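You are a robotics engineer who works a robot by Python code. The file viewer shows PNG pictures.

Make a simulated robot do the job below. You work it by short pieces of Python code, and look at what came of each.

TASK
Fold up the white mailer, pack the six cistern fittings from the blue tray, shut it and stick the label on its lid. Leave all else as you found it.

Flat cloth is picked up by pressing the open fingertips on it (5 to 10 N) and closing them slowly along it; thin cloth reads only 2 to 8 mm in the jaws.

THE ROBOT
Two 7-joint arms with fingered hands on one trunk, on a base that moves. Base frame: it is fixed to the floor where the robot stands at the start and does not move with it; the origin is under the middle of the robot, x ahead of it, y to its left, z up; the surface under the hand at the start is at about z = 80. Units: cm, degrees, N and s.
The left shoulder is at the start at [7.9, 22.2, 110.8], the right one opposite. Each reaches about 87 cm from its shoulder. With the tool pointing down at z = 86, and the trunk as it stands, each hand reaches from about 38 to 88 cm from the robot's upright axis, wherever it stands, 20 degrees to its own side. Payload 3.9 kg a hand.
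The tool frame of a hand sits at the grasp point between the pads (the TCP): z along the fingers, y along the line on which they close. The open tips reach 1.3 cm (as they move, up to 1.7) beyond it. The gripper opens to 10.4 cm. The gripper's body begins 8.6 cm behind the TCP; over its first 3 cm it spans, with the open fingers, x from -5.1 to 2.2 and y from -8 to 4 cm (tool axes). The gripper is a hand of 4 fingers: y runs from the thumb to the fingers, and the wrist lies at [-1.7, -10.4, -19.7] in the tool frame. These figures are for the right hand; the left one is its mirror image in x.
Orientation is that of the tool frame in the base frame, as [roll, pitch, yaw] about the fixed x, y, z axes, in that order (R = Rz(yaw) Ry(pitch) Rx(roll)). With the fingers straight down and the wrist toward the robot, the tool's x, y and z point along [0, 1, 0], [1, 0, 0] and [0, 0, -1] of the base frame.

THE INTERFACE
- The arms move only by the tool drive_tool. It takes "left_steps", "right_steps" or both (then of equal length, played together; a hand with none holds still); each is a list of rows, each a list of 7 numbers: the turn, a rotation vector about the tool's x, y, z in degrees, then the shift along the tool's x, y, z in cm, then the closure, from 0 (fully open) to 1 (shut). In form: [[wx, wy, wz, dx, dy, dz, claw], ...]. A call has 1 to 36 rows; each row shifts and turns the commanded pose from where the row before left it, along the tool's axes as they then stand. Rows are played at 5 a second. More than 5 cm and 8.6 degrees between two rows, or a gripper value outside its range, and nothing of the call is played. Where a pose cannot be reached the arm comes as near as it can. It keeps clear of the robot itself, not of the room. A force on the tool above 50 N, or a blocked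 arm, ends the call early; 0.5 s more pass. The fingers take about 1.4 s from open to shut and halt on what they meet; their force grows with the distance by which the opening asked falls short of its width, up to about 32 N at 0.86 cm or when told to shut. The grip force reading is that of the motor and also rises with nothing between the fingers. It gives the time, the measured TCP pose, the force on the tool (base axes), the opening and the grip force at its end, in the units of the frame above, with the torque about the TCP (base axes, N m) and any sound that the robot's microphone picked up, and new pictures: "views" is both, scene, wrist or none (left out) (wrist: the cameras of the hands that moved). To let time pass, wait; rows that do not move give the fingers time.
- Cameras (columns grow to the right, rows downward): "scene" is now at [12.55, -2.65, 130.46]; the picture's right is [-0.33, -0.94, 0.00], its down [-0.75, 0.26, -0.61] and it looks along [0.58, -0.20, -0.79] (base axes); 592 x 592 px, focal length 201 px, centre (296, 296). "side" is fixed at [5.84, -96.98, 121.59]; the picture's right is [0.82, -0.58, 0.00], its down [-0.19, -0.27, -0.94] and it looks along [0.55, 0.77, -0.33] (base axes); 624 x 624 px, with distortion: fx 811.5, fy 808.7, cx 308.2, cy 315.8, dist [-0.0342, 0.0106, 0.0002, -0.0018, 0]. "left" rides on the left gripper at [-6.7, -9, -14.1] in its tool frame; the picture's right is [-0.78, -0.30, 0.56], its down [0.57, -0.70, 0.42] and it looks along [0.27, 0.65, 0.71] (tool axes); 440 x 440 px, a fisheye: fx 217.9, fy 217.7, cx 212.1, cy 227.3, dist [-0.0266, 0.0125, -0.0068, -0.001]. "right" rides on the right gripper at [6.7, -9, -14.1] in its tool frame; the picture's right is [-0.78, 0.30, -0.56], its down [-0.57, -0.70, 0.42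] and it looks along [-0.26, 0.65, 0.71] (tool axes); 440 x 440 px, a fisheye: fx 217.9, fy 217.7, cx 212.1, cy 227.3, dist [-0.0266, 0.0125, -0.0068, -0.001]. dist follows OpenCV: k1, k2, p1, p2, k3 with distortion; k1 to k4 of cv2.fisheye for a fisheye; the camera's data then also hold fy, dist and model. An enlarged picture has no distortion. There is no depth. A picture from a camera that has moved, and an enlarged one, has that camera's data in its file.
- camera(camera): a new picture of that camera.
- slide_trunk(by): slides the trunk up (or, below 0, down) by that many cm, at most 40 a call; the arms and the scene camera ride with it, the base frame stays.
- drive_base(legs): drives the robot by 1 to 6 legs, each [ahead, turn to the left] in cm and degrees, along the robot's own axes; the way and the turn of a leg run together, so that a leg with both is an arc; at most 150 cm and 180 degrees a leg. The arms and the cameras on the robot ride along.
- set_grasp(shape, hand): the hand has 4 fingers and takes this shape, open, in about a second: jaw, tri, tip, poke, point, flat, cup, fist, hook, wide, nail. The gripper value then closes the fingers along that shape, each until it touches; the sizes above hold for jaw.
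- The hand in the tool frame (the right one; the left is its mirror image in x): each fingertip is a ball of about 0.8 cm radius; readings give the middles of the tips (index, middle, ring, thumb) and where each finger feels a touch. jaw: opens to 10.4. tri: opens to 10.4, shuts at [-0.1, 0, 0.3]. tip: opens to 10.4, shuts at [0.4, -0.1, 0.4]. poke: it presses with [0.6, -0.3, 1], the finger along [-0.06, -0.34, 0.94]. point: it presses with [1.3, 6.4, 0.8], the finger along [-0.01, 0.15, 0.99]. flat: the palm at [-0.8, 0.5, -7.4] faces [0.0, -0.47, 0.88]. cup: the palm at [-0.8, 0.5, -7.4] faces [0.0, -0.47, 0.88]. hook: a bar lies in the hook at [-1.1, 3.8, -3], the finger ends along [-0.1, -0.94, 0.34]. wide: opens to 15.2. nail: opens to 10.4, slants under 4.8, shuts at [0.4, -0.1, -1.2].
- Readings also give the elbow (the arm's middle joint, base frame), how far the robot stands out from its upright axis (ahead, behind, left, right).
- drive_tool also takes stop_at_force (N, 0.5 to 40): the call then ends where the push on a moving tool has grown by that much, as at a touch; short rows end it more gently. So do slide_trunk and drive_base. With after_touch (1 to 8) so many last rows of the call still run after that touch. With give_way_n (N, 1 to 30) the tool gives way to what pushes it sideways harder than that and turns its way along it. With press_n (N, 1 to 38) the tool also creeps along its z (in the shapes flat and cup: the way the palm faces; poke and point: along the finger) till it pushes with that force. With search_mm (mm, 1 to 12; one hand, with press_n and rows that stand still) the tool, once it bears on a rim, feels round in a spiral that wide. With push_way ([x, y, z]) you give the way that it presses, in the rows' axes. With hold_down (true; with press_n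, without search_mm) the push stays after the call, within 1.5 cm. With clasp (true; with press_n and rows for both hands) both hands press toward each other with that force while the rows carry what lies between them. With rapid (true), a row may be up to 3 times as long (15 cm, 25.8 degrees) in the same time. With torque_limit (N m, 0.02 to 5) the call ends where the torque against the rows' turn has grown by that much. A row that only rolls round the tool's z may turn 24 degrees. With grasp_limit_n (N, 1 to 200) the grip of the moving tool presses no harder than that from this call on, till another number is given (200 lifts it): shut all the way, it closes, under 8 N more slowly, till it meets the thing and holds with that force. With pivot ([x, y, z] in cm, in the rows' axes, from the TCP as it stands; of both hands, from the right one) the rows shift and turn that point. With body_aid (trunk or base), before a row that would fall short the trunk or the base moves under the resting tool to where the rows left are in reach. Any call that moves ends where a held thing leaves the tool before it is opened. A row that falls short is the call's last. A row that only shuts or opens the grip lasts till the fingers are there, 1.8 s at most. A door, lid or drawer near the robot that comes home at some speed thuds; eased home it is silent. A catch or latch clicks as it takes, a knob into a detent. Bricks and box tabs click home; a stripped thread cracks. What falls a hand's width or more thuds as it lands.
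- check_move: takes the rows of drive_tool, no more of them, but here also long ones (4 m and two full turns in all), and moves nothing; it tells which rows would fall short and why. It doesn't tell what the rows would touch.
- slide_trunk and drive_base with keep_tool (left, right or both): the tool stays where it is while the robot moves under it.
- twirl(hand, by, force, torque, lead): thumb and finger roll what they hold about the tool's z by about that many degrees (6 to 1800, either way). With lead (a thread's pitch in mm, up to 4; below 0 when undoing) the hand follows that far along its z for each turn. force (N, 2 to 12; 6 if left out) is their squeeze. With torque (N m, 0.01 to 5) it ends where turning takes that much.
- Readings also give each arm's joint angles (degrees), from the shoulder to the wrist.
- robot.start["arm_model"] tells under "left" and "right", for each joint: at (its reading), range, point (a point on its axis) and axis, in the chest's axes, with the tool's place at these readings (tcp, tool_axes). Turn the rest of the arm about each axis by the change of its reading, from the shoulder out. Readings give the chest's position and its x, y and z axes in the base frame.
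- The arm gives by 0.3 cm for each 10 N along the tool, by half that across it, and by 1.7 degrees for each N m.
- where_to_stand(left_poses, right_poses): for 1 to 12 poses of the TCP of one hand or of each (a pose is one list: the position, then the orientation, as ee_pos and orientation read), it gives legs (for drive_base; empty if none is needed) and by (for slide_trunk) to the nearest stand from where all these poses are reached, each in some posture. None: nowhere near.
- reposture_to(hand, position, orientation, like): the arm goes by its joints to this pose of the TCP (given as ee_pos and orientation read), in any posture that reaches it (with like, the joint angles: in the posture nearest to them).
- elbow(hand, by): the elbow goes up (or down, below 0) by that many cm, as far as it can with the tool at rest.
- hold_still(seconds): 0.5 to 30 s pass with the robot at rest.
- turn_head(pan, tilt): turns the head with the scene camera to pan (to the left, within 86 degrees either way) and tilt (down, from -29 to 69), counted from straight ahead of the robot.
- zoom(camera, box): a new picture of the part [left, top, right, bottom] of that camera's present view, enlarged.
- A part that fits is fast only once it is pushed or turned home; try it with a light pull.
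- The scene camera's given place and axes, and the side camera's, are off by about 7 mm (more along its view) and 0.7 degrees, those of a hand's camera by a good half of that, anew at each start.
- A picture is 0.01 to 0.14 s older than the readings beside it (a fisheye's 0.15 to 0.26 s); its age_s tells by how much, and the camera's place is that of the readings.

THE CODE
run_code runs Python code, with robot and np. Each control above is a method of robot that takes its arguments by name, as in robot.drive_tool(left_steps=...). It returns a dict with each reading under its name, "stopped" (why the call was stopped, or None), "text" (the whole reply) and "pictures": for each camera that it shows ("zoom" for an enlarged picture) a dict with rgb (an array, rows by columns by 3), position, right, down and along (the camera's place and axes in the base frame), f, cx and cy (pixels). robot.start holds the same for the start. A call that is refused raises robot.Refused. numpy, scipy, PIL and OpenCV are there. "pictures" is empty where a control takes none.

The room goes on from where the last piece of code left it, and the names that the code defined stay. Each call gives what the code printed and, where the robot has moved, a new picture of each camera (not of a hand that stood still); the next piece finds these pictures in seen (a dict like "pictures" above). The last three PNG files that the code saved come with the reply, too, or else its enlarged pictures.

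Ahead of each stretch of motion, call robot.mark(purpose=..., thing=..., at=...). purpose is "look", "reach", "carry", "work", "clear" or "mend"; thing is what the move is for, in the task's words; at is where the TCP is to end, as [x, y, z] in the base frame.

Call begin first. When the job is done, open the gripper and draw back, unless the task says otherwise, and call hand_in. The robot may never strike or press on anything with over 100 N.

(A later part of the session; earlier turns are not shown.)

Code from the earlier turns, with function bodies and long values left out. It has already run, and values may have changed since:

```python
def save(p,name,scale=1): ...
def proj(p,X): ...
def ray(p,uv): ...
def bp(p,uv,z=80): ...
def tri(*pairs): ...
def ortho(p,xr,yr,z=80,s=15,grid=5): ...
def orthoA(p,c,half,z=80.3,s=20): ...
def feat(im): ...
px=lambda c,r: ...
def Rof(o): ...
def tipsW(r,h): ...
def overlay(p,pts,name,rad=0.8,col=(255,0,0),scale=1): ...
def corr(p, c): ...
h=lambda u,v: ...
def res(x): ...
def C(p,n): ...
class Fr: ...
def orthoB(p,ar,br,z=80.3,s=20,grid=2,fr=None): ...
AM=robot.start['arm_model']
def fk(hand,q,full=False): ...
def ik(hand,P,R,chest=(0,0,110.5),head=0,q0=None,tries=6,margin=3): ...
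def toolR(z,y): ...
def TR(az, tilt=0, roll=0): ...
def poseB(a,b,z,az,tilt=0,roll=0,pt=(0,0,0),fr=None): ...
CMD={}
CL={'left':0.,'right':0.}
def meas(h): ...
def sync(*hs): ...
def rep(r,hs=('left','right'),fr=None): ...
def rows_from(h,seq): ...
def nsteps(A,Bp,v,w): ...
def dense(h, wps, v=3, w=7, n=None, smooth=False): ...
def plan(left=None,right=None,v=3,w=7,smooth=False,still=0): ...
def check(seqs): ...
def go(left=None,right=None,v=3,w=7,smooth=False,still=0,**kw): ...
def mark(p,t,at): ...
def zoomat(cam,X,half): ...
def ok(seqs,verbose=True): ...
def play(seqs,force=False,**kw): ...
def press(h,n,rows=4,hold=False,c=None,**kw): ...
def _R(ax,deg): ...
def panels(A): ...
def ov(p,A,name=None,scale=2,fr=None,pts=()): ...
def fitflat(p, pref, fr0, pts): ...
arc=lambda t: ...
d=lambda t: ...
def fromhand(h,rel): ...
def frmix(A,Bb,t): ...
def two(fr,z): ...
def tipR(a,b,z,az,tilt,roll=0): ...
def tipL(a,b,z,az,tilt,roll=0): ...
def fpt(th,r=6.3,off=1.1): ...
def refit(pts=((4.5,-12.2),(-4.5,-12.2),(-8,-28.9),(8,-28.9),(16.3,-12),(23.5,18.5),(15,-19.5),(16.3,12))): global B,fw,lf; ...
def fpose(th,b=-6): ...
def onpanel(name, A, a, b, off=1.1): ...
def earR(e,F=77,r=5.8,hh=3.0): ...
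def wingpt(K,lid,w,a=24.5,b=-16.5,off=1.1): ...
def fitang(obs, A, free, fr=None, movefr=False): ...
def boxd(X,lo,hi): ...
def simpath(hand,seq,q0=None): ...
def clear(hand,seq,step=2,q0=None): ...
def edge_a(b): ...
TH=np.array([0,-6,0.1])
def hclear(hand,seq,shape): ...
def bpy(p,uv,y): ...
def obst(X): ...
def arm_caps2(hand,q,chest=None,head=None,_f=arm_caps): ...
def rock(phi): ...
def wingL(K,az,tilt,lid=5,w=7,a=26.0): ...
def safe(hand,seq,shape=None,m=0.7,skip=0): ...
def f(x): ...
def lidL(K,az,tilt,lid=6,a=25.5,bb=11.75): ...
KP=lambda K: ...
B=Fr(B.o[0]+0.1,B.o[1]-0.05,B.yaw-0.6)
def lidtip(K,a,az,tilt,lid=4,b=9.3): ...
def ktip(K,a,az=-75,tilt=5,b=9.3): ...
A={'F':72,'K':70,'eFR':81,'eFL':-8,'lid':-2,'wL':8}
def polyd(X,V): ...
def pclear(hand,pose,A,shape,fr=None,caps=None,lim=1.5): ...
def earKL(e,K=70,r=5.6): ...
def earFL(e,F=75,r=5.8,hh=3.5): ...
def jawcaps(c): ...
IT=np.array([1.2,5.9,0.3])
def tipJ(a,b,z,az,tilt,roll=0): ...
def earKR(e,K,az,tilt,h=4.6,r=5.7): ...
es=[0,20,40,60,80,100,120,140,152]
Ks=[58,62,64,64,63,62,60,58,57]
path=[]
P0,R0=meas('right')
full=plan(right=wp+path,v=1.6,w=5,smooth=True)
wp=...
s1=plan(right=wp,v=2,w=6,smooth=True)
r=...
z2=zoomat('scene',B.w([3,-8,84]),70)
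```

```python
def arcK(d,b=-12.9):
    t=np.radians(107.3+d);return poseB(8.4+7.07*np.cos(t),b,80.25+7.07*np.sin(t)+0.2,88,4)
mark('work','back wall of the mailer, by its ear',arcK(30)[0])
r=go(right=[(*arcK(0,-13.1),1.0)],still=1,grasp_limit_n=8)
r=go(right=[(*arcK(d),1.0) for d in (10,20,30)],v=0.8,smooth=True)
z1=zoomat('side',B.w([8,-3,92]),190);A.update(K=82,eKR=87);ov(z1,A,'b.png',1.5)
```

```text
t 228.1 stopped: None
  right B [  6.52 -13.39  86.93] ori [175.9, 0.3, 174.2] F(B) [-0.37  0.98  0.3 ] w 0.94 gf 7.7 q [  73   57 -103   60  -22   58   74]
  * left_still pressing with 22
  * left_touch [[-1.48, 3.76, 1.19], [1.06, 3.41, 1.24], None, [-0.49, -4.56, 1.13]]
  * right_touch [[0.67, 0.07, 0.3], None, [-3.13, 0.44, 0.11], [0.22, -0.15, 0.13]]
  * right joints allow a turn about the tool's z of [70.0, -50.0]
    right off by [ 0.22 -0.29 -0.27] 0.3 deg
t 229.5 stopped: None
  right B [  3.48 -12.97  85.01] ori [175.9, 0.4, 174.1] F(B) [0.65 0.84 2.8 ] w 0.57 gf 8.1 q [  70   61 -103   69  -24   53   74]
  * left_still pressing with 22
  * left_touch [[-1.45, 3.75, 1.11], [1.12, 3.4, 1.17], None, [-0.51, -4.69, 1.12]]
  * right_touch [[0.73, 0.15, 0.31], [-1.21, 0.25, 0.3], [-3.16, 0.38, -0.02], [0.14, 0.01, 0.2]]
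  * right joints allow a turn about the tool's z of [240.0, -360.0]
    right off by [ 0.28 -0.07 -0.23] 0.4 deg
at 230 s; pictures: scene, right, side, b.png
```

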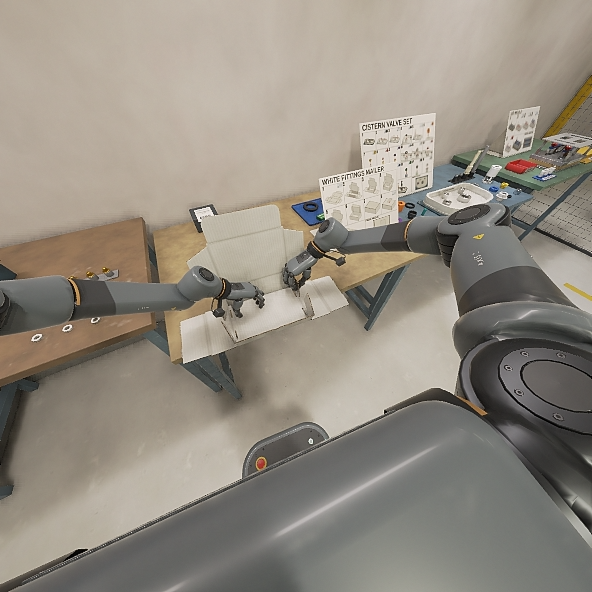

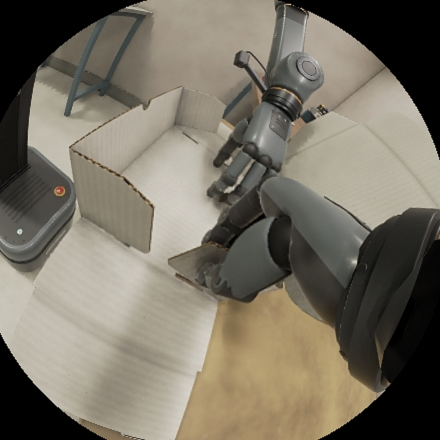

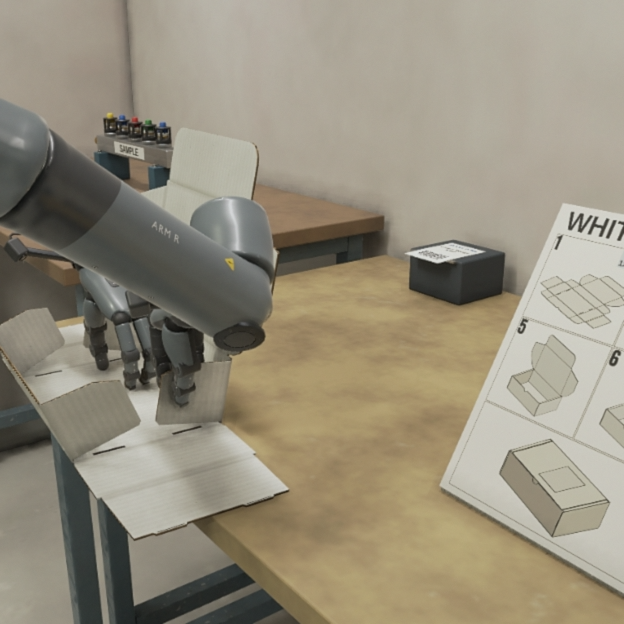

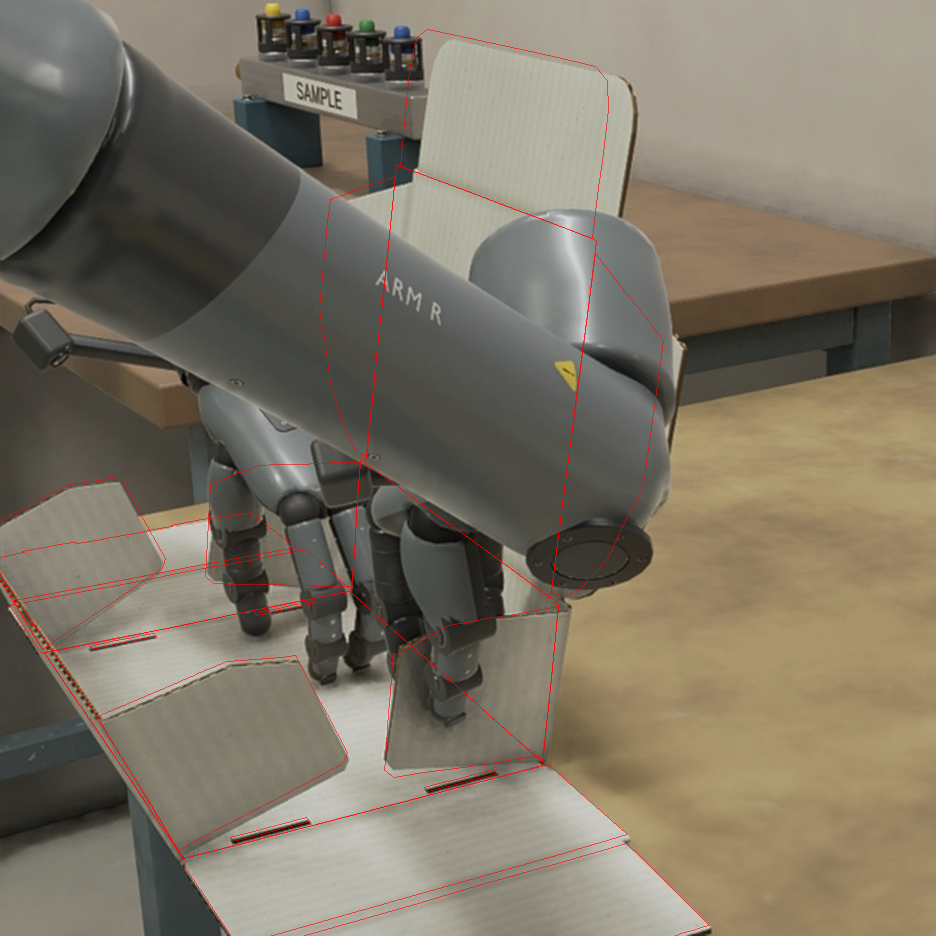

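```python
A.update(K=70,eKR=78,eFR=80,F=69,eFL=79,eKL=75)
def sweepR(phi,R=11.5):
    a=np.interp(phi,[-20,30,70,95],[-5.9,-5.9,-4.6,-3.4]);az=np.interp(phi,[-20,20,70,95],[52,55,74,84]);tilt=np.interp(phi,[-20,20,70,95],[56,56,44,36])
    t=np.radians(phi);return (*tipJ(a,-12.8-R*np.cos(t),80.25+R*np.sin(t),az,tilt),0)
wp=[(*poseB(3.8,-13.2,86.5,88,4),0.3),(*poseB(3,-14,91,86,6),0),(*tipJ(-3,-20,93,76,20),0),(*tipJ(-11,-26,87,60,44),0),(*tipJ(-11.5,-27,77.8,53,55),0),sweepR(-21)]
s1=plan(right=wp,v=3,w=7,smooth=True)
for i,ps in enumerate(s1['right']): print(i,B.l(ps[0]+ps[1]@IT).round(1),B.l(ps[0]+ps[1]@TH).round(1),round(ps[2],2),pclear('right',ps,A,'jaw',caps=jawcaps(ps[2])))
print(safe('right',s1['right'],'jaw'),ok(s1))
phs=[-10,0,10,20,30,45,60,75,85]
for ph in phs:
    ps=sweepR(ph);out=[]
    for kr in (0,0.45):
        for s in np.arange(0,120,1.0):
            c=pclear('right',ps,{**A,'sR':s,'r1R':kr*s,'r2R':kr*s},'jaw',lim=0.0) if s>ph*0.5-5 else {'sR':1}
            if not any(k in c for k in('sR','inR')) and s>ph*(1 if kr==0 else .7)-3: break
            last=c
        out.append((s,last))
    print(ph,B.l(ps[0]+ps[1]@IT).round(1),B.l(ps[0]+ps[1]@TH).round(1),out)
full=plan(right=wp+[sweepR(p) for p in phs],v=2.5,w=7,smooth=True)
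print(safe('right',full['right'],'jaw'),ok(full))
```

```text
0 [ 2.5 -7.  85.4] [  3.3 -18.9  84.8] 0.84 {'eKR': (-0.3, 6, 0)}
1 [ 2.7 -7.  85.6] [  3.5 -18.9  85. ] 0.68 {'eKR': (0.5, 6, 0)}
2 [ 2.8 -7.1 86. ] [  3.6 -19.   85.3] 0.51 {'eKR': (1.4, 6, 0)}
3 [ 2.8 -7.2 86.4] [  3.6 -19.1  85.8] 0.35 {}
4 [ 2.7 -7.4 88.2] [  3.4 -19.3  87.4] 0.19 {}
5 [ 2.3 -7.9 91.2] [  2.7 -19.8  90.2] 0.03 {}
6 [ 1.7 -9.2 91.7] [  1.7 -21.1  90.1] 0.0 {}
7 [  0.8 -12.   92.1] [  0.4 -23.7  89.9] 0.0 {}
8 [ -0.5 -15.3  92.4] [ -1.3 -26.9  89.6] 0.0 {}
9 [ -1.9 -18.4  92.8] [ -3.2 -29.8  89.3] 0.0 {}
10 [ -3.4 -20.4  93.1] [ -5.1 -31.5  88.9] 0.0 {}
11 [ -5.4 -22.1  92.6] [ -7.6 -32.6  87.5] 0.0 {}
12 [ -7.7 -23.6  91.3] [-10.4 -33.6  85.1] 0.0 {}
13 [ -9.8 -25.   89.4] [-12.8 -34.1  82.3] 0.0 {}
14 [-10.9 -25.9  87.4] [-14.2 -34.2  79.5] 0.0 {}
15 [-11.2 -26.2  85. ] [-14.5 -34.   76.5] 0.0 {}
16 [-11.4 -26.5  81.7] [-14.7 -33.8  72.8] 0.0 {'inR': (0.7, 3, 0)}
17 [-11.5 -26.8  78.9] [-14.8 -33.5  69.5] 0.0 {'inR': (0.3, 3, 2)}
18 [-11.3 -26.9  77.4] [-14.6 -33.2  67.8] 0.0 {'inR': (1.4, 3, 5)}
19 [ -9.2 -25.6  76.5] [-12.5 -31.8  66.8] 0.0 {'inR': (0.8, 4, 0)}
20 [ -5.9 -23.5  76.1] [ -9.2 -29.6  66.4] 0.0 {'inR': (0.3, 4, 8)}
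right clearance {} max ik err 0.0 end q [ 25.  49. -96.  38.  45.  88.  24.]
right hand clearance {'table': (-0.3, 3, 20)}
check: every row is in reach
right 
True True
-10 [ -5.9 -24.1  78.3] [ -9.1 -30.3  68.5] [(np.float64(7.0), {'inR': (-0.2, 1, 7)}), (np.float64(6.0), {'inR': (-0.0, 1, 7)})]
0 [ -5.9 -24.3  80.2] [ -9.  -30.5  70.5] [(np.float64(15.0), {'inR': (-0.1, 1, 6)}), (np.float64(11.0), {'inR': (-0.2, 1, 5)})]
10 [ -5.9 -24.1  82.2] [ -8.9 -30.4  72.5] [(np.float64(23.0), {'inR': (-0.1, 1, 0)}), (np.float64(17.0), {'inR': (-0.2, 1, 0)})]
20 [ -5.9 -23.6  84.2] [ -8.8 -29.9  74.4] [(np.float64(31.0), {'inR': (-0.1, 1, 0)}), (np.float64(23.0), {'inR': (-0.1, 1, 0)})]
30 [ -5.9 -22.8  86. ] [ -8.6 -29.6  76.5] [(np.float64(40.0), {'inR': (-0.0, 1, 0)}), (np.float64(29.0), {'inR': (-0.1, 1, 0)})]
45 [ -5.4 -20.9  88.4] [ -7.7 -28.5  79.4] [(np.float64(52.0), {'inR': (-0.1, 1, 0)}), (np.float64(40.0), {'inR': (-0.2, 0, 0)})]
60 [ -4.9 -18.6  90.2] [ -6.6 -26.8  81.7] [(np.float64(66.0), {'inR': (-0.0, 0, 0)}), (np.float64(52.0), {'inR': (-0.1, 0, 0)})]
75 [ -4.4 -15.8  91.4] [ -5.4 -24.7  83.5] [(np.float64(81.0), {'inR': (-0.0, 0, 0)}), (np.float64(63.0), {'inR': (-0.1, 0, 0)})]
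85 [ -3.9 -13.8  91.7] [ -4.3 -23.2  84.3] [(np.float64(91.0), {'inR': (-0.0, 0, 0)}), (np.float64(70.0), {'inR': (-0.1, 0, 0)})]
right clearance {} max ik err 0.0 end q [ 53.  76. -99.  78.  13.  69.  43.]
right hand clearance {'table': (-0.3, 3, 23)}
check: every row is in reach
right 
True True
at 230 s; pictures: scene, side
```

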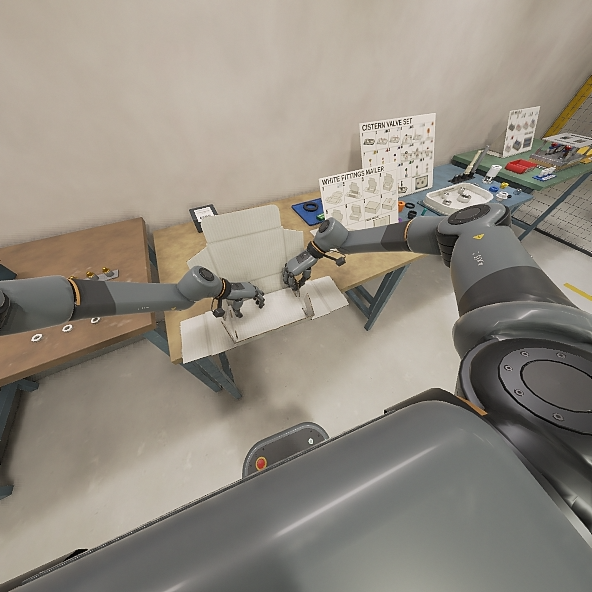

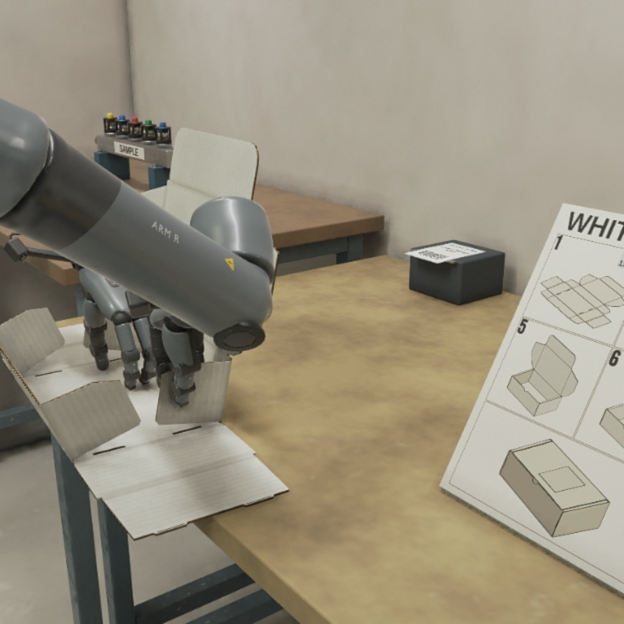

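```python
def sweepR(phi,R=11.5):
    a=np.interp(phi,[-20,5,30,70,95],[-6.6,-6.6,-5.9,-4.6,-3.4]);az=np.interp(phi,[-20,5,25,70,95],[49,49,55,74,84]);tilt=np.interp(phi,[-20,20,70,95],[56,56,44,36])
    t=np.radians(phi);return (*tipJ(a,-12.8-R*np.cos(t),80.25+R*np.sin(t),az,tilt),0)
wp=[(*poseB(3.6,-13.0,85.6,88,4),0.4),(*poseB(3,-14,91,86,6),0),(*tipJ(-3,-20,93,76,20),0),(*tipJ(-12,-26,87,58,44),0),(*tipJ(-12.6,-27,77.5,51,55),0),sweepR(-21)]
s1=plan(right=wp,v=3,w=7,smooth=True)
print([pclear('right',ps,A,'jaw',caps=jawcaps(ps[2]),lim=1) for ps in s1['right']])
if safe('right',s1['right'],'jaw') and ok(s1):
    mark('reach','right side wall of the mailer',wp[-1][0])
    r=play(s1,grasp_limit_n=200)
z1=zoomat('side',B.w([0,-15,86]),190);ov(z1,A,'b.png',1.5)
```

```text
[{'eKR': (-0.3, 6, 0)}, {'eKR': (0.5, 6, 0)}, {}, {}, {}, {}, {}, {}, {}, {}, {}, {}, {}, {}, {}, {}, {'inR': (0.7, 3, 0)}, {}, {}, {'inR': (0.9, 4, 0)}, {'inR': (0.3, 4, 8)}]
right clearance {} max ik err 0.0 end q [ 24.  54. -95.  48.  47.  84.  19.]
right hand clearance {'table': (0.6, 3, 20)}
check: every row is in reach
right 
t 234.2 stopped: None
  right B [ -8.11 -27.86  72.08] ori [119.7, 1.9, 133.8] F(B) [ -7.79 -12.45  19.9 ] w 9.67 gf 0.1 q [ 22  50 -92  40  48  90  19]
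  * left_still pressing with 22
  * left_touch [[-1.41, 3.53, 1.2], [0.76, 3.46, 1.22], None, [-0.18, -4.99, 1.15]]
  * right_touch [None, None, [-4.12, 8.73, -0.51], None]
  * right joints allow a turn about the tool's z of [120.0, -20.0]
    right off by [-0.09 -0.86  0.67] 4.9 deg
at 235 s; pictures: scene, right, side, b.png
```

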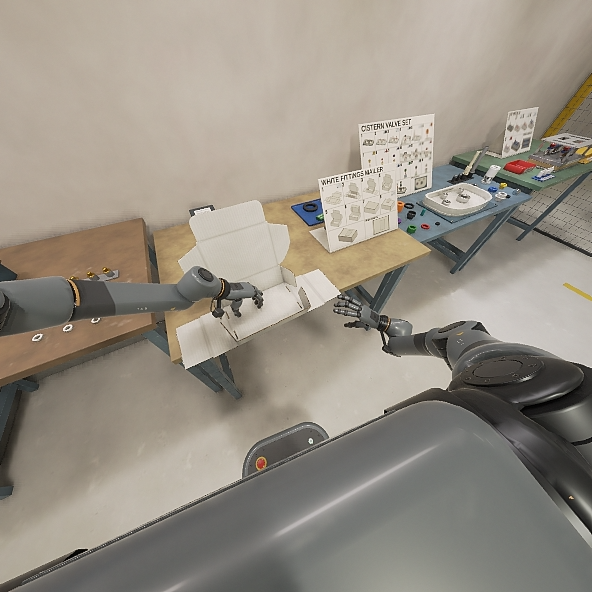

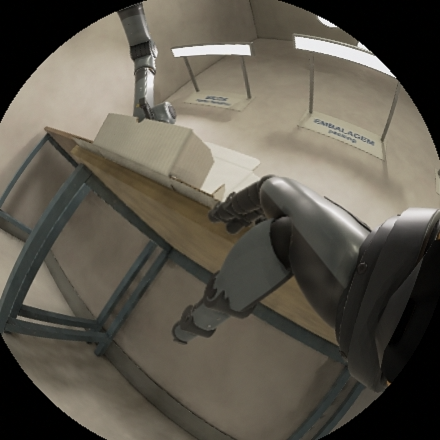

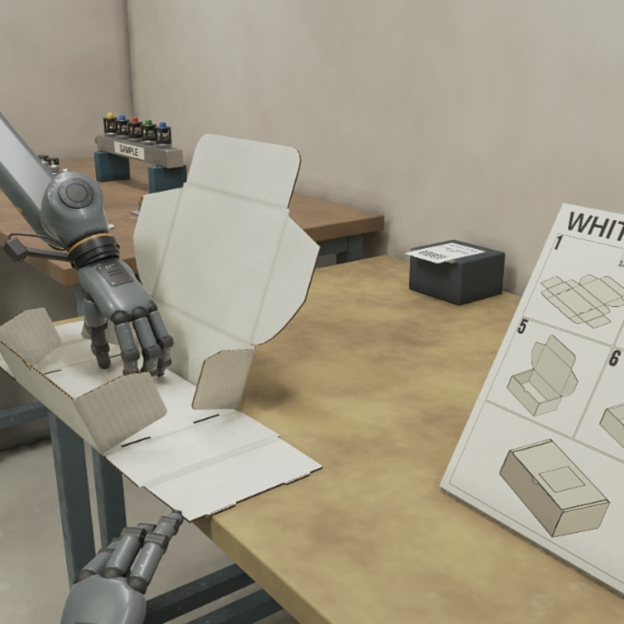

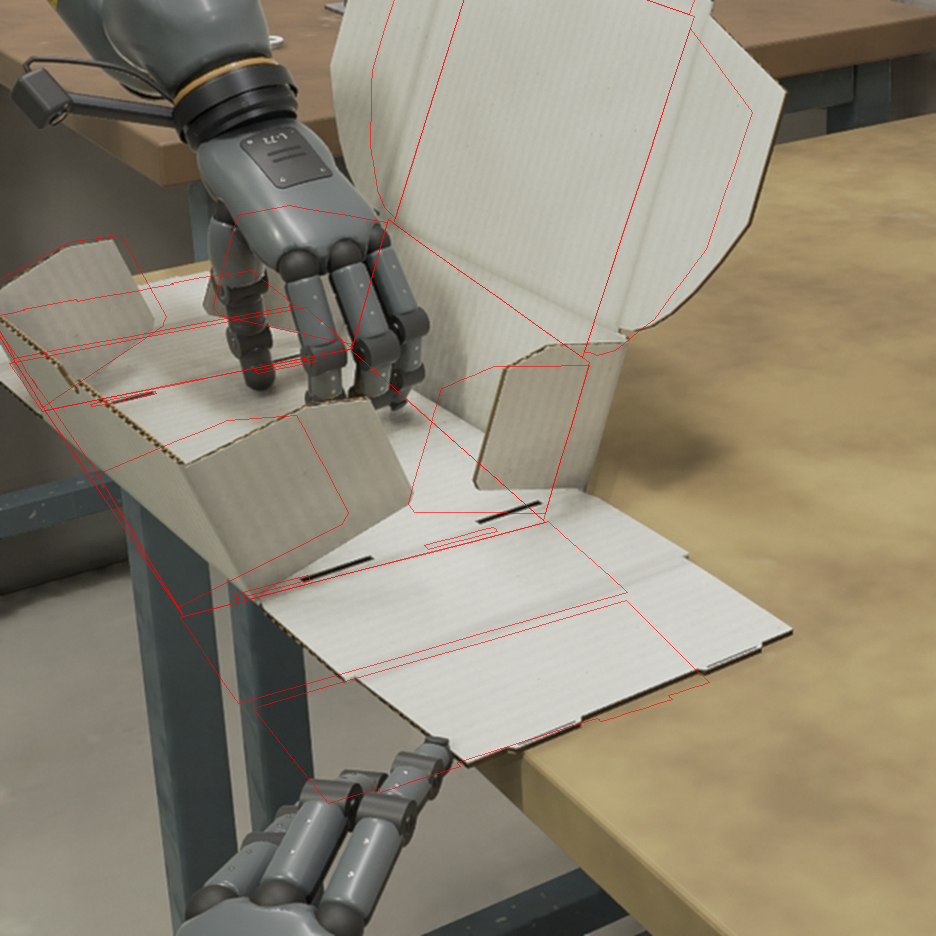

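```python
print(B.l(tipsW(r,'right')), r['right_fingertips'])
save(z1,'a.png',1.5)
obs=[(z1,'inR',0,(355,679),1.5),(z1,'inR',1,(470,765),1.5),(z1,'inR',10,(793,631),1.5),(z1,'sR',2,(689,554),1.5),(z1,'slotR1',1,(539,500),1.5),(z1,'slotR2',1,(301,579),1.5)]
x=fitang(obs,A,[],movefr=True)
B2=Fr(*x)
ov(z1,A,'b.png',1.5,fr=B2)
z2=zoomat('scene',B.w([3,0,84]),120); ov(z2,A,'c.png',1.5,fr=B2)
```

```text
[[ -7.01 -24.65  76.78]
 [ -5.19 -26.07  77.15]
 [ -3.46 -27.8   79.67]
 [ -9.99 -30.09  66.72]] [[1.19, 5.66, 0.36], [-1.12, 6.01, 0.37], [-3.65, 8.07, -0.94], [0.06, -6.1, 0.12]]
{} [39.18 -9.95  3.39] res 0.22
at 237 s; pictures: a.png, b.png, c.png
```

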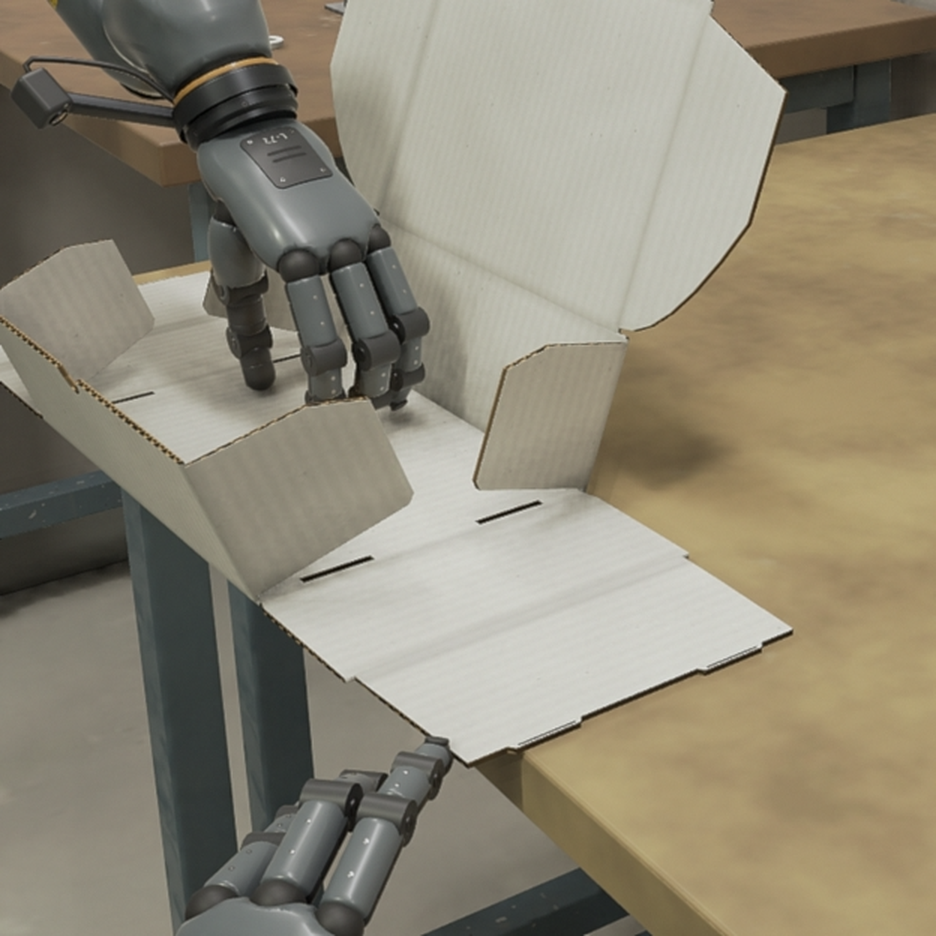

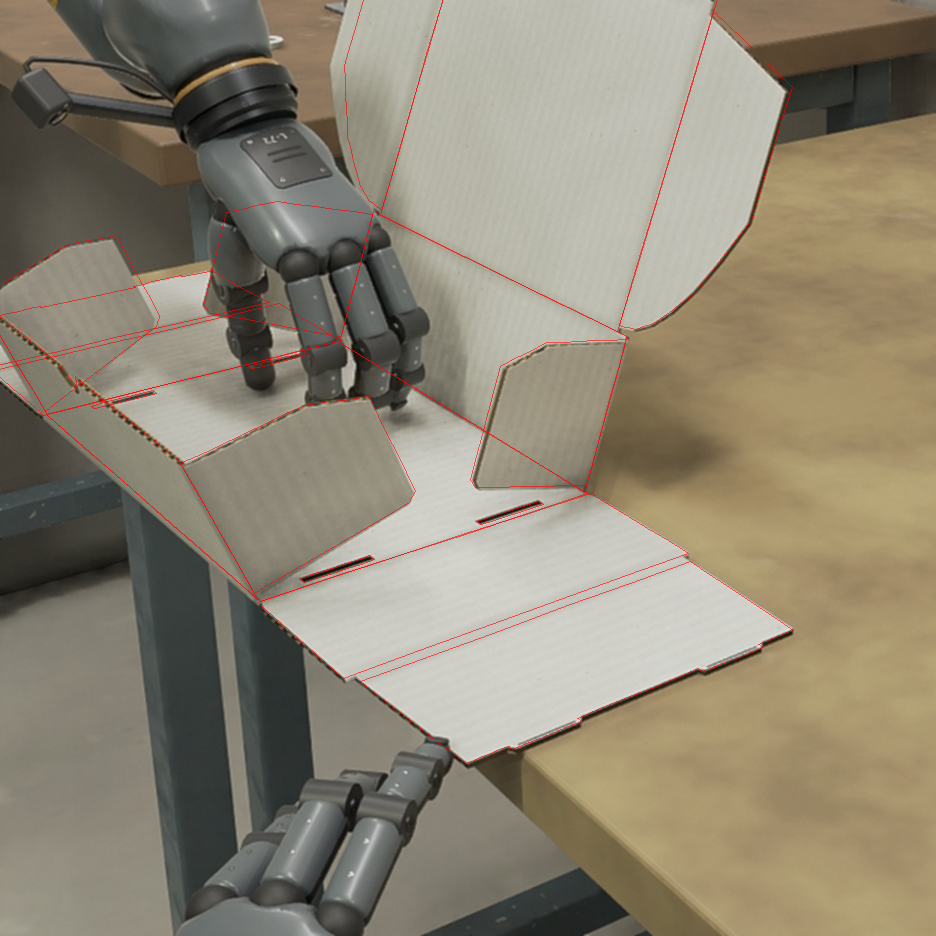

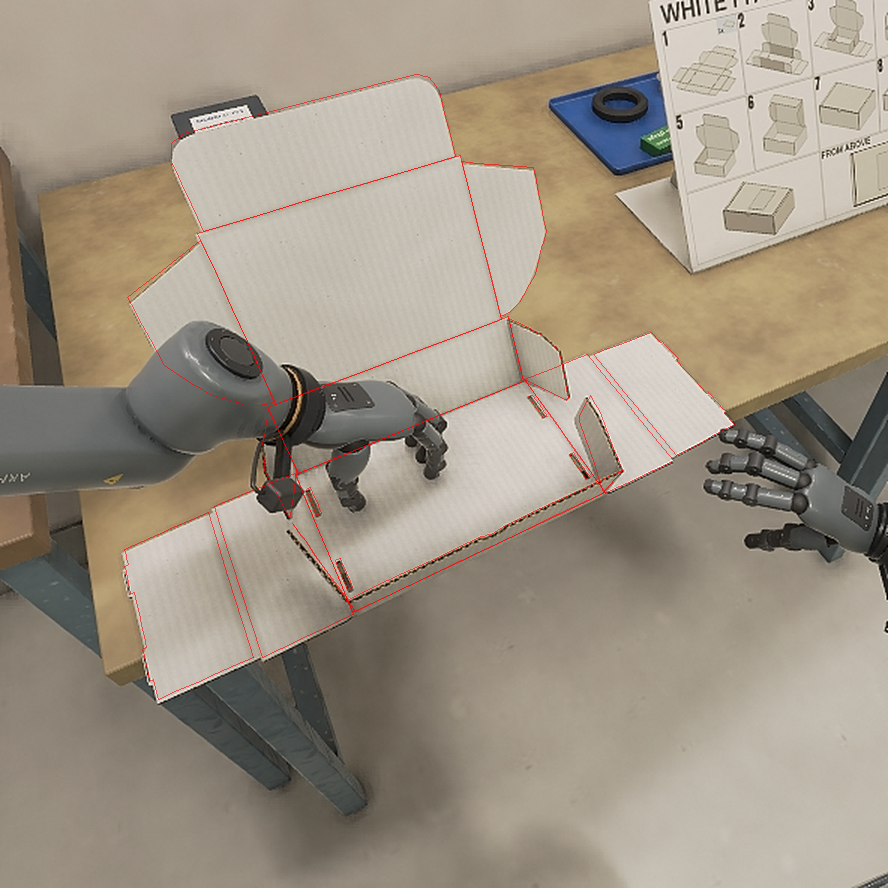

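```python
B=B2;fw=B.R[:,0];lf=B.R[:,1];A['wL']=0
print([round(edge_a(b),2) for b in(-29,-22,-13,0,13,29)],AM['right']['range'])
def edge_clear(hand,ps,c=0):
    sx=np.array([1 if hand=='right' else -1,1,1]);m=99
    for a,b,rad in jawcaps(c):
        X=B.l(ps[0]+(np.linspace(a,b,6)*sx)@ps[1].T)
        da=np.maximum(edge_a(X[:,1])-X[:,0],0);dz=np.maximum(np.maximum(X[:,2]-80,76.8-X[:,2]),0);m=min(m,(np.hypot(da,dz)-rad).min())
    return round(float(m),1)
def sweepR(phi,R=10.6):
    R=np.interp(phi,[0,50],[10.4,11.5])
    a=np.interp(phi,[-20,6,25,70,95],[-7.1,-7.1,-5.6,-4.6,-3.4]);az=np.interp(phi,[-20,6,30,70,95],[2,2,24,66,84]);tilt=np.interp(phi,[-20,10,70,95],[66,66,44,36])
    t=np.radians(phi);return (*tipJ(a,-12.8-R*np.cos(t),80.25+R*np.sin(t),az,tilt),0)
sync('right');P0,R0=meas('right');print(B.l(P0+R0@IT))
i0=B.l(P0+R0@IT)
wp=[(*tipJ(i0[0]-2.2,i0[1]-1.2,76.6,42,58),0),(*tipJ(-10.5,-23.5,76.8,20,63),0),(*tipJ(-9.5,-23,77,4,66),0),sweepR(-17)]
s1=plan(right=wp,v=1.2,w=5,smooth=True)
for i,ps in enumerate(s1['right']): print(i,B.l(ps[0]+ps[1]@IT).round(1),B.l(ps[0]+ps[1]@np.array([-3.5,6,0])).round(1),edge_clear('right',ps),pclear('right',ps,A,'jaw'))
print(safe('right',s1['right']),ok(s1))
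phs=[-8,0,8,18,30,45,60,75,85]
for ph in phs:
    ps=sweepR(ph);print(ph,B.l(ps[0]+ps[1]@IT).round(1),B.l(ps[0]+ps[1]@TH).round(1),edge_clear('right',ps),{k:v for k,v in pclear('right',ps,{**A,'sR':max(ph+7,0)},'jaw').items()})
full=plan(right=wp+[sweepR(p) for p in phs],v=2.5,w=7,smooth=True)
print(safe('right',full['right']),ok(full))
```

```text
[np.float64(-5.45), np.float64(-5.22), np.float64(-4.92), np.float64(-4.5), np.float64(-4.07), np.float64(-3.54)] [[-66.0, 170.0], [-23.0, 147.0], [-147.0, 147.0], [2.0, 144.0], [-164.0, 164.0], [-115.0, 115.0], [-172.0, 172.0]]
[-11.56 -23.88  77.01]
0 [-12.9 -24.6  76.8] [ -9.9 -28.3  77.1] 3.6 {}
1 [-13.7 -25.   76.6] [-10.7 -28.7  76.9] 4.4 {}
2 [-13.6 -25.1  76.6] [-10.8 -28.9  76.9] 4.4 {}
3 [-13.  -24.9  76.6] [-10.5 -28.9  76.9] 4.1 {}
4 [-12.2 -24.5  76.7] [-10.  -28.6  76.9] 3.6 {}
5 [-11.3 -24.   76.7] [ -9.5 -28.3  77. ] 3.1 {}
6 [-10.6 -23.6  76.8] [ -9.1 -28.   77. ] 2.8 {}
7 [-10.3 -23.4  76.8] [ -9.1 -27.9  77.1] 2.8 {}
8 [-10.  -23.2  76.9] [ -9.2 -27.8  77.1] 2.9 {}
9 [ -9.8 -23.1  76.9] [ -9.4 -27.7  77.2] 3.1 {}
10 [ -9.4 -23.   77. ] [ -9.3 -27.7  77.2] 2.9 {}
11 [ -8.5 -22.8  77.1] [ -8.5 -27.5  77.3] 2.0 {}
12 [ -7.1 -22.7  77.2] [ -7.2 -27.5  77.4] 0.7 {'inR': (0.7, 1, 0), 'sR': (1.5, 1, 0)}
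right clearance {} max ik err 0.0 end q [ 10.  52. -72.  76.  76.  73. -19.]
check: every row is in reach
right 
True True
-8 [ -7.1 -23.1  78.8] [-12.1 -24.5  68. ] 0.7 {'sR': (1.4, 1, 0), 'inR': (-0.4, 10, 6)}
0 [ -7.1 -23.2  80.3] [-12.1 -24.6  69.5] 0.7 {'inR': (-0.5, 0, 6)}
8 [ -6.9 -23.3  81.7] [-11.9 -24.8  70.9] 1.3 {'inR': (-0.6, 0, 6)}
18 [ -6.2 -23.1  83.6] [-11.3 -25.5  73.1] 2.7 {'inR': (-0.9, 1, 0)}
30 [ -5.5 -22.4  85.8] [-10.8 -26.1  75.7] 4.6 {'inR': (-0.9, 1, 0)}
45 [ -5.2 -20.9  88.3] [-10.  -26.4  78.9] 3.6 {'inR': (-0.2, 1, 0)}
60 [ -4.8 -18.6  90.2] [ -8.5 -26.   81.5] 2.5 {'inR': (0.4, 0, 0)}
75 [ -4.4 -15.8  91.4] [ -6.3 -24.6  83.5] 2.6 {'inR': (0.4, 0, 0)}
85 [ -3.9 -13.8  91.7] [ -4.8 -23.2  84.3] 3.3 {'inR': (0.4, 0, 0)}
right clearance {'table': (7.9, 'flange', 14)} max ik err 0.0 end q [  57.   66. -101.   62.   12.   77.   47.]
check: every row is in reach
right 
True True
at 241 s; pictures: scene, side
```

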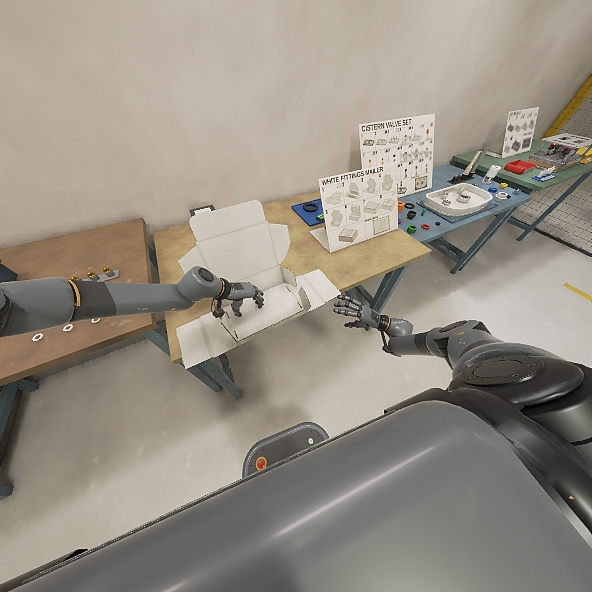

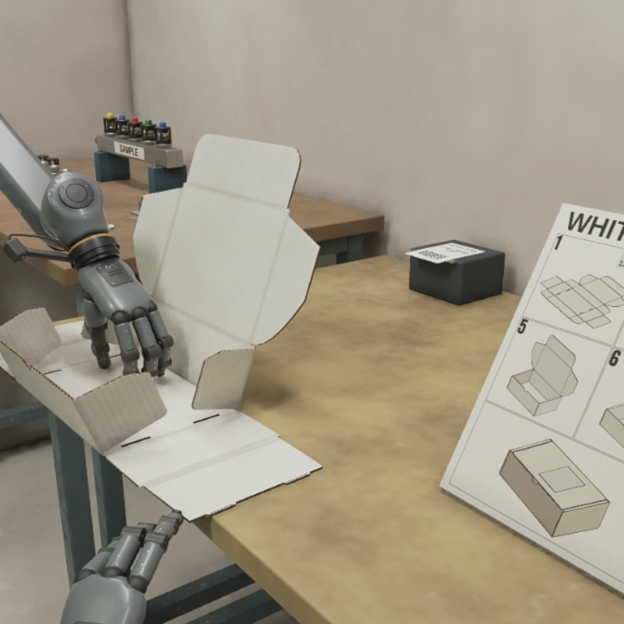

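```python
Bold=Fr(37.65,-10.4,-3.8135)
CMD['right']=poseB(-6.6,-12.8-11.5*np.cos(np.radians(21)),80.25-11.5*np.sin(np.radians(21)),49,56,pt=IT,fr=Bold)
print(B.l(CMD['right'][0]+CMD['right'][1]@IT))
wp=[(*tipJ(-13.9,-24.6,76.7,41,56),0)]
mark('mend','right side wall of the mailer',wp[0][0])
r=go(right=wp,v=0.8,still=1)
print(r['right_fingertips'])
z1=zoomat('side',B.w([0,-15,86]),190);ov(z1,A,'b.png',1.5)
```

```text
[-11.05 -22.88  76.13]
t 242.9 stopped: None
  right B [-15.57 -27.84  71.65] ori [123.9, 0.3, 134.0] F(B) [ 0.5  -0.03  0.6 ] w 9.61 gf 0.1 q [ 21  56 -94  49  47  87  18]
  * left_still pressing with 22
  * left_touch [[-1.35, 3.61, 1.38], None, None, [-0.24, -4.67, 1.16]]
  * right joints allow a turn about the tool's z of [130.0, -360.0]
    right off by [ 0.22 -0.01 -0.33] 0.5 deg
[[1.19, 5.66, 0.36], [-1.12, 6.01, 0.37], [-3.49, 5.86, 0.05], [0.03, -6.03, 0.04]]
at 243 s; pictures: scene, right, side, b.png
```

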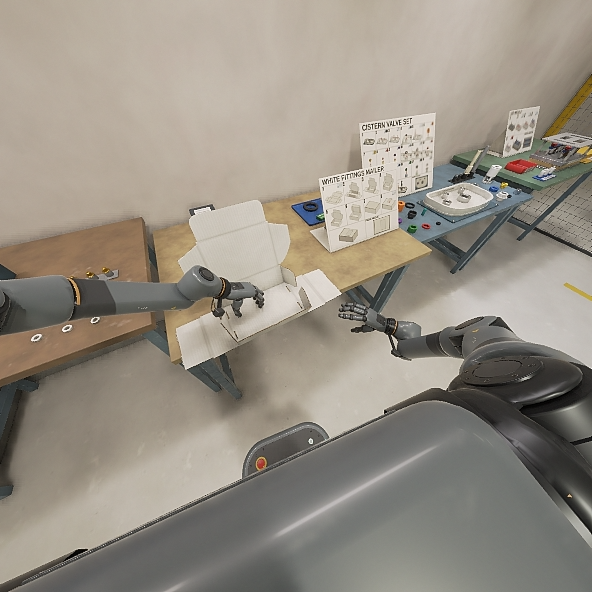

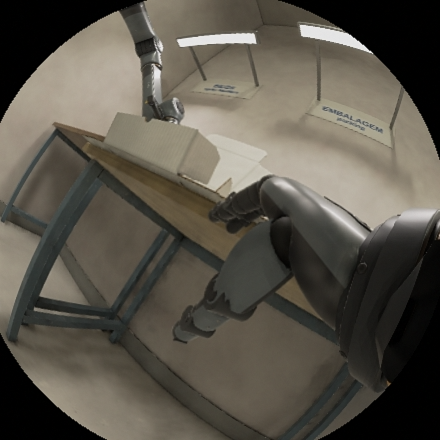

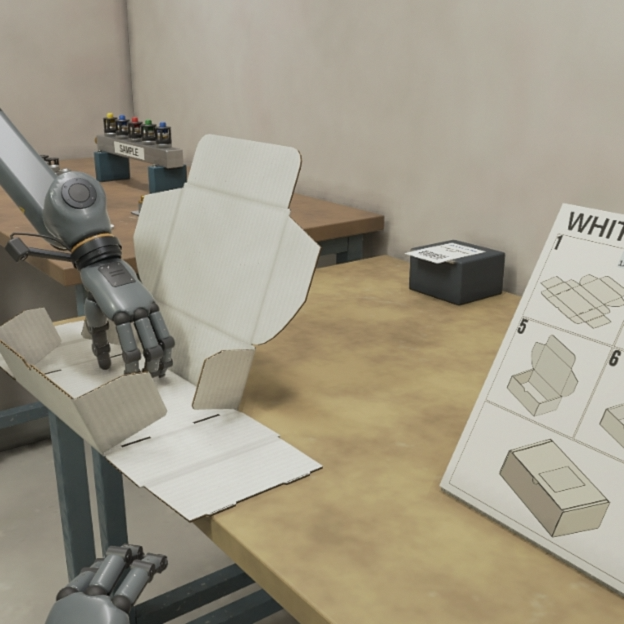

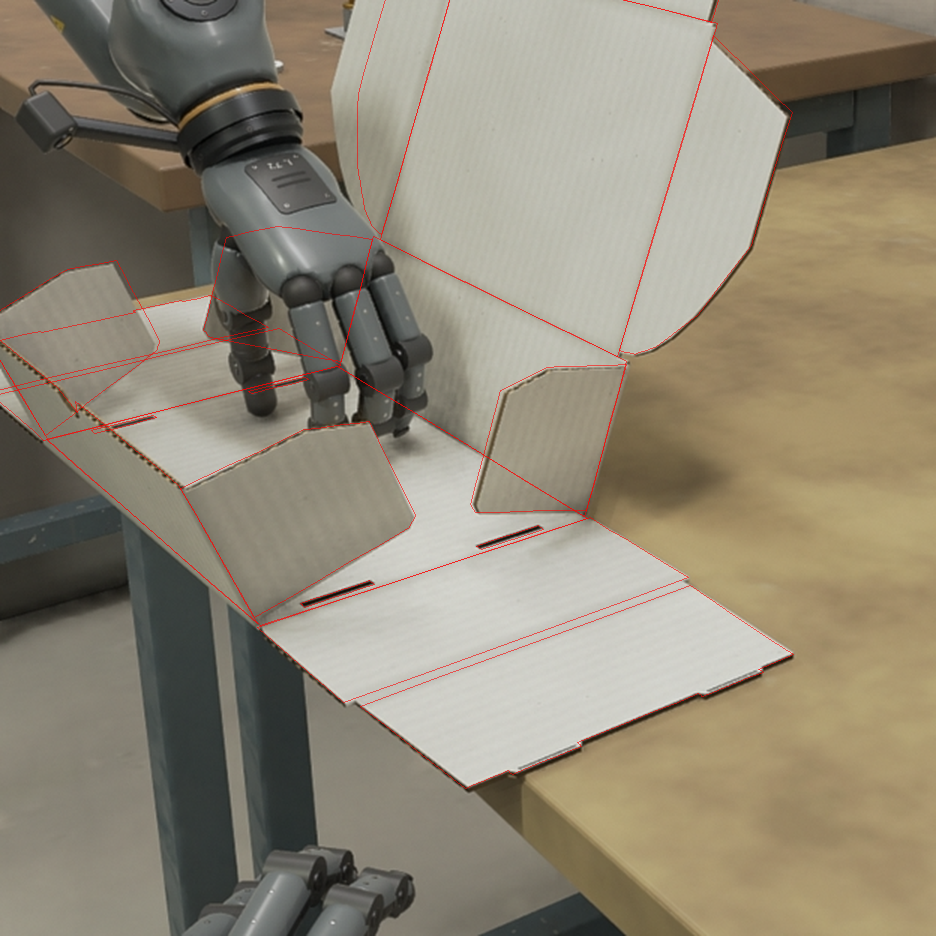

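```python
def sweepR(phi):
    R=np.interp(phi,[0,50],[10.4,11.5])
    a=np.interp(phi,[-20,6,25,70,95],[-7.35,-7.35,-5.7,-4.6,-3.4]);az=np.interp(phi,[-20,6,30,70,95],[2,2,24,66,84]);tilt=np.interp(phi,[-20,10,70,95],[66,66,44,36])
    t=np.radians(phi);return (*tipJ(a,-12.8-R*np.cos(t),80.25+R*np.sin(t),az,tilt),0)
wp=[(*tipJ(-11.5,-23.5,76.8,20,62),0),(*tipJ(-9.8,-23,76.9,4,66),0),sweepR(-18)]
s1=plan(right=wp,v=1.5,w=5,smooth=True)
mark('reach','right side wall of the mailer',wp[-1][0])
r=play(s1)
print(B.l(tipsW(r,'right')))
if np.linalg.norm(r['right_force'])<2.5:
    s2=plan(right=[sweepR(p) for p in (-8,0,8,18,30)],v=1.2,w=5,smooth=True)
    mark('work','right side wall of the mailer',s2['right'][-1][0])
    r=play(s2)
z1=zoomat('side',B.w([0,-15,86]),150);ov(z1,{**A,'sR':30,'r1R':8,'r2R':8},'b.png',1.5)
```

```text
t 246.6 stopped: None
  right B [ -9.81 -24.03  71.48] ori [113.7, 0.2, 95.1] F(B) [-0.68  0.44  0.2 ] w 9.61 gf 0.0 q [ 10  52 -73  76  76  74 -19]
  * left_still pressing with 22
  * left_touch [[-1.34, 3.63, 1.36], None, None, [-0.23, -4.65, 1.22]]
  * right joints allow a turn about the tool's z of [120.0, -360.0]
    right off by [ 0.17 -0.05 -0.29] 0.5 deg
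[[ -7.24 -22.75  76.51]
 [ -7.02 -25.05  76.84]
 [ -7.3  -27.43  76.84]
 [-12.19 -24.09  65.94]]
t 249.2 stopped: None
  right B [ -7.86 -25.    80.67] ori [121.3, 0.0, 117.4] F(B) [-0.15 -0.89 -1.3 ] w 9.57 gf 0.0 q [ 18  74 -77  90  63  62   0]
  * left_still pressing with 22
  * left_touch [[-1.36, 3.66, 1.21], [0.96, 3.43, 1.22], None, [-0.2, -4.69, 1.27]]
  * right_touch [[1.74, 6.17, 0.01], None, None, None]
  * right joints allow a turn about the tool's z of [100.0, -190.0]
    right off by [ 0.27 -0.17 -0.23] 0.0 deg
at 250 s; pictures: scene, right, side, b.png
```

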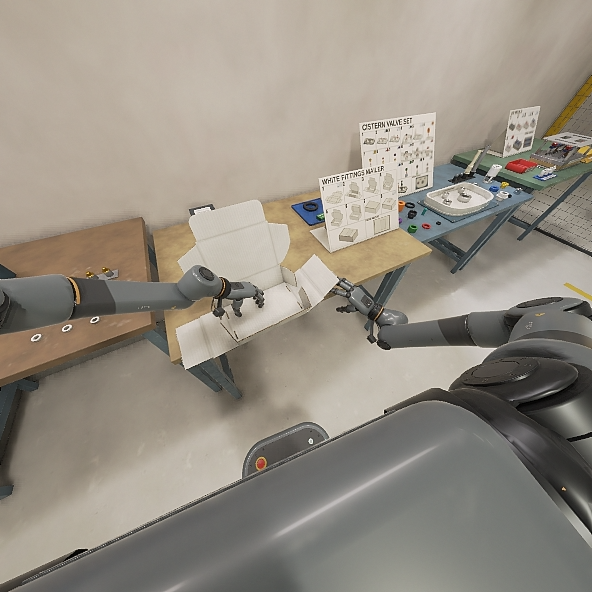

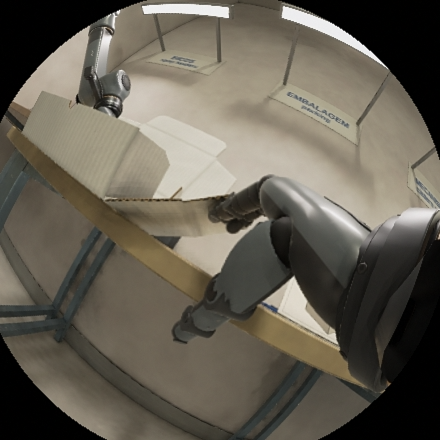

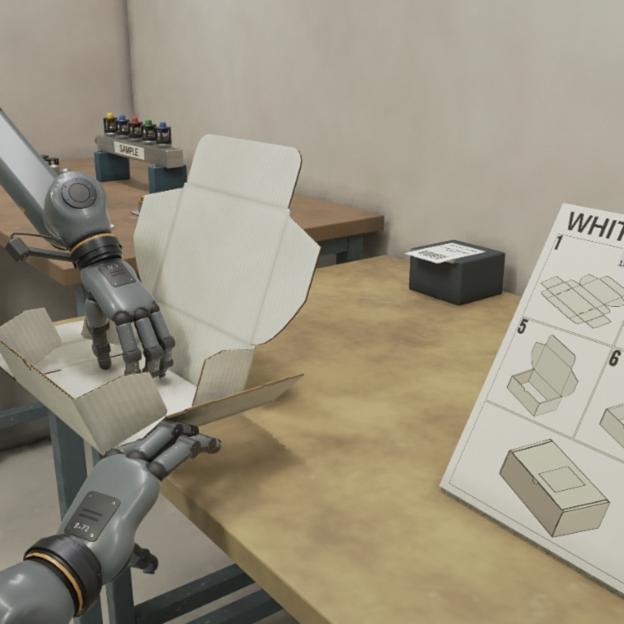

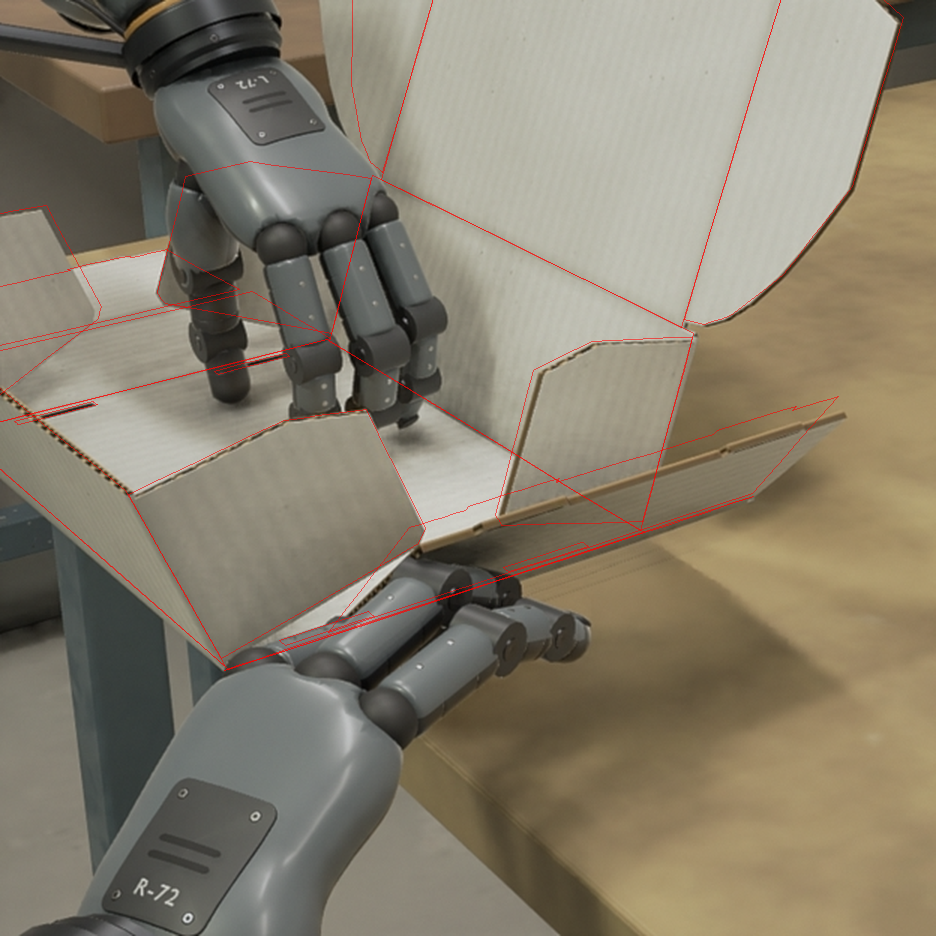

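```python
s2=plan(right=[sweepR(p) for p in (45,60,75,88)],v=1.3,w=5,smooth=True)
if safe('right',s2['right']):
    mark('work','right side wall of the mailer',s2['right'][-1][0])
    r=play(s2)
AA={**A,'sR':80,'r1R':20,'r2R':20,'eFR':85,'eKR':85}
z1=zoomat('side',B.w([0,-15,86]),150);ov(z1,AA,'b.png',1.5)
z2=zoomat('scene',B.w([0,-12,86]),50); ov(z2,AA,'c.png',1.5)
```

```text
right clearance {'table': (7.8, 'flange', 4)} max ik err 0.0 end q [  57.   65. -100.   62.   10.   78.   48.]
t 253.1 stopped: None
  right B [ -3.27 -18.2   88.15] ori [141.5, 0.3, 172.3] F(B) [-0.29 -1.49 -0.5 ] w 9.62 gf 0.0 q [ 56  64 -99  60  10  78  48]
  * left_still pressing with 22
  * left_touch [[-1.46, 3.53, 1.22], [0.87, 3.45, 1.17], None, [-0.36, -4.67, 1.26]]
  * right_touch [[1.7, 6.46, 0.67], None, None, None]
  * right joints allow a turn about the tool's z of [270.0, -240.0]
    right off by [ 0.21 -0.04 -0.18] 0.4 deg
at 255 s; pictures: scene, right, side, b.png, c.png
```

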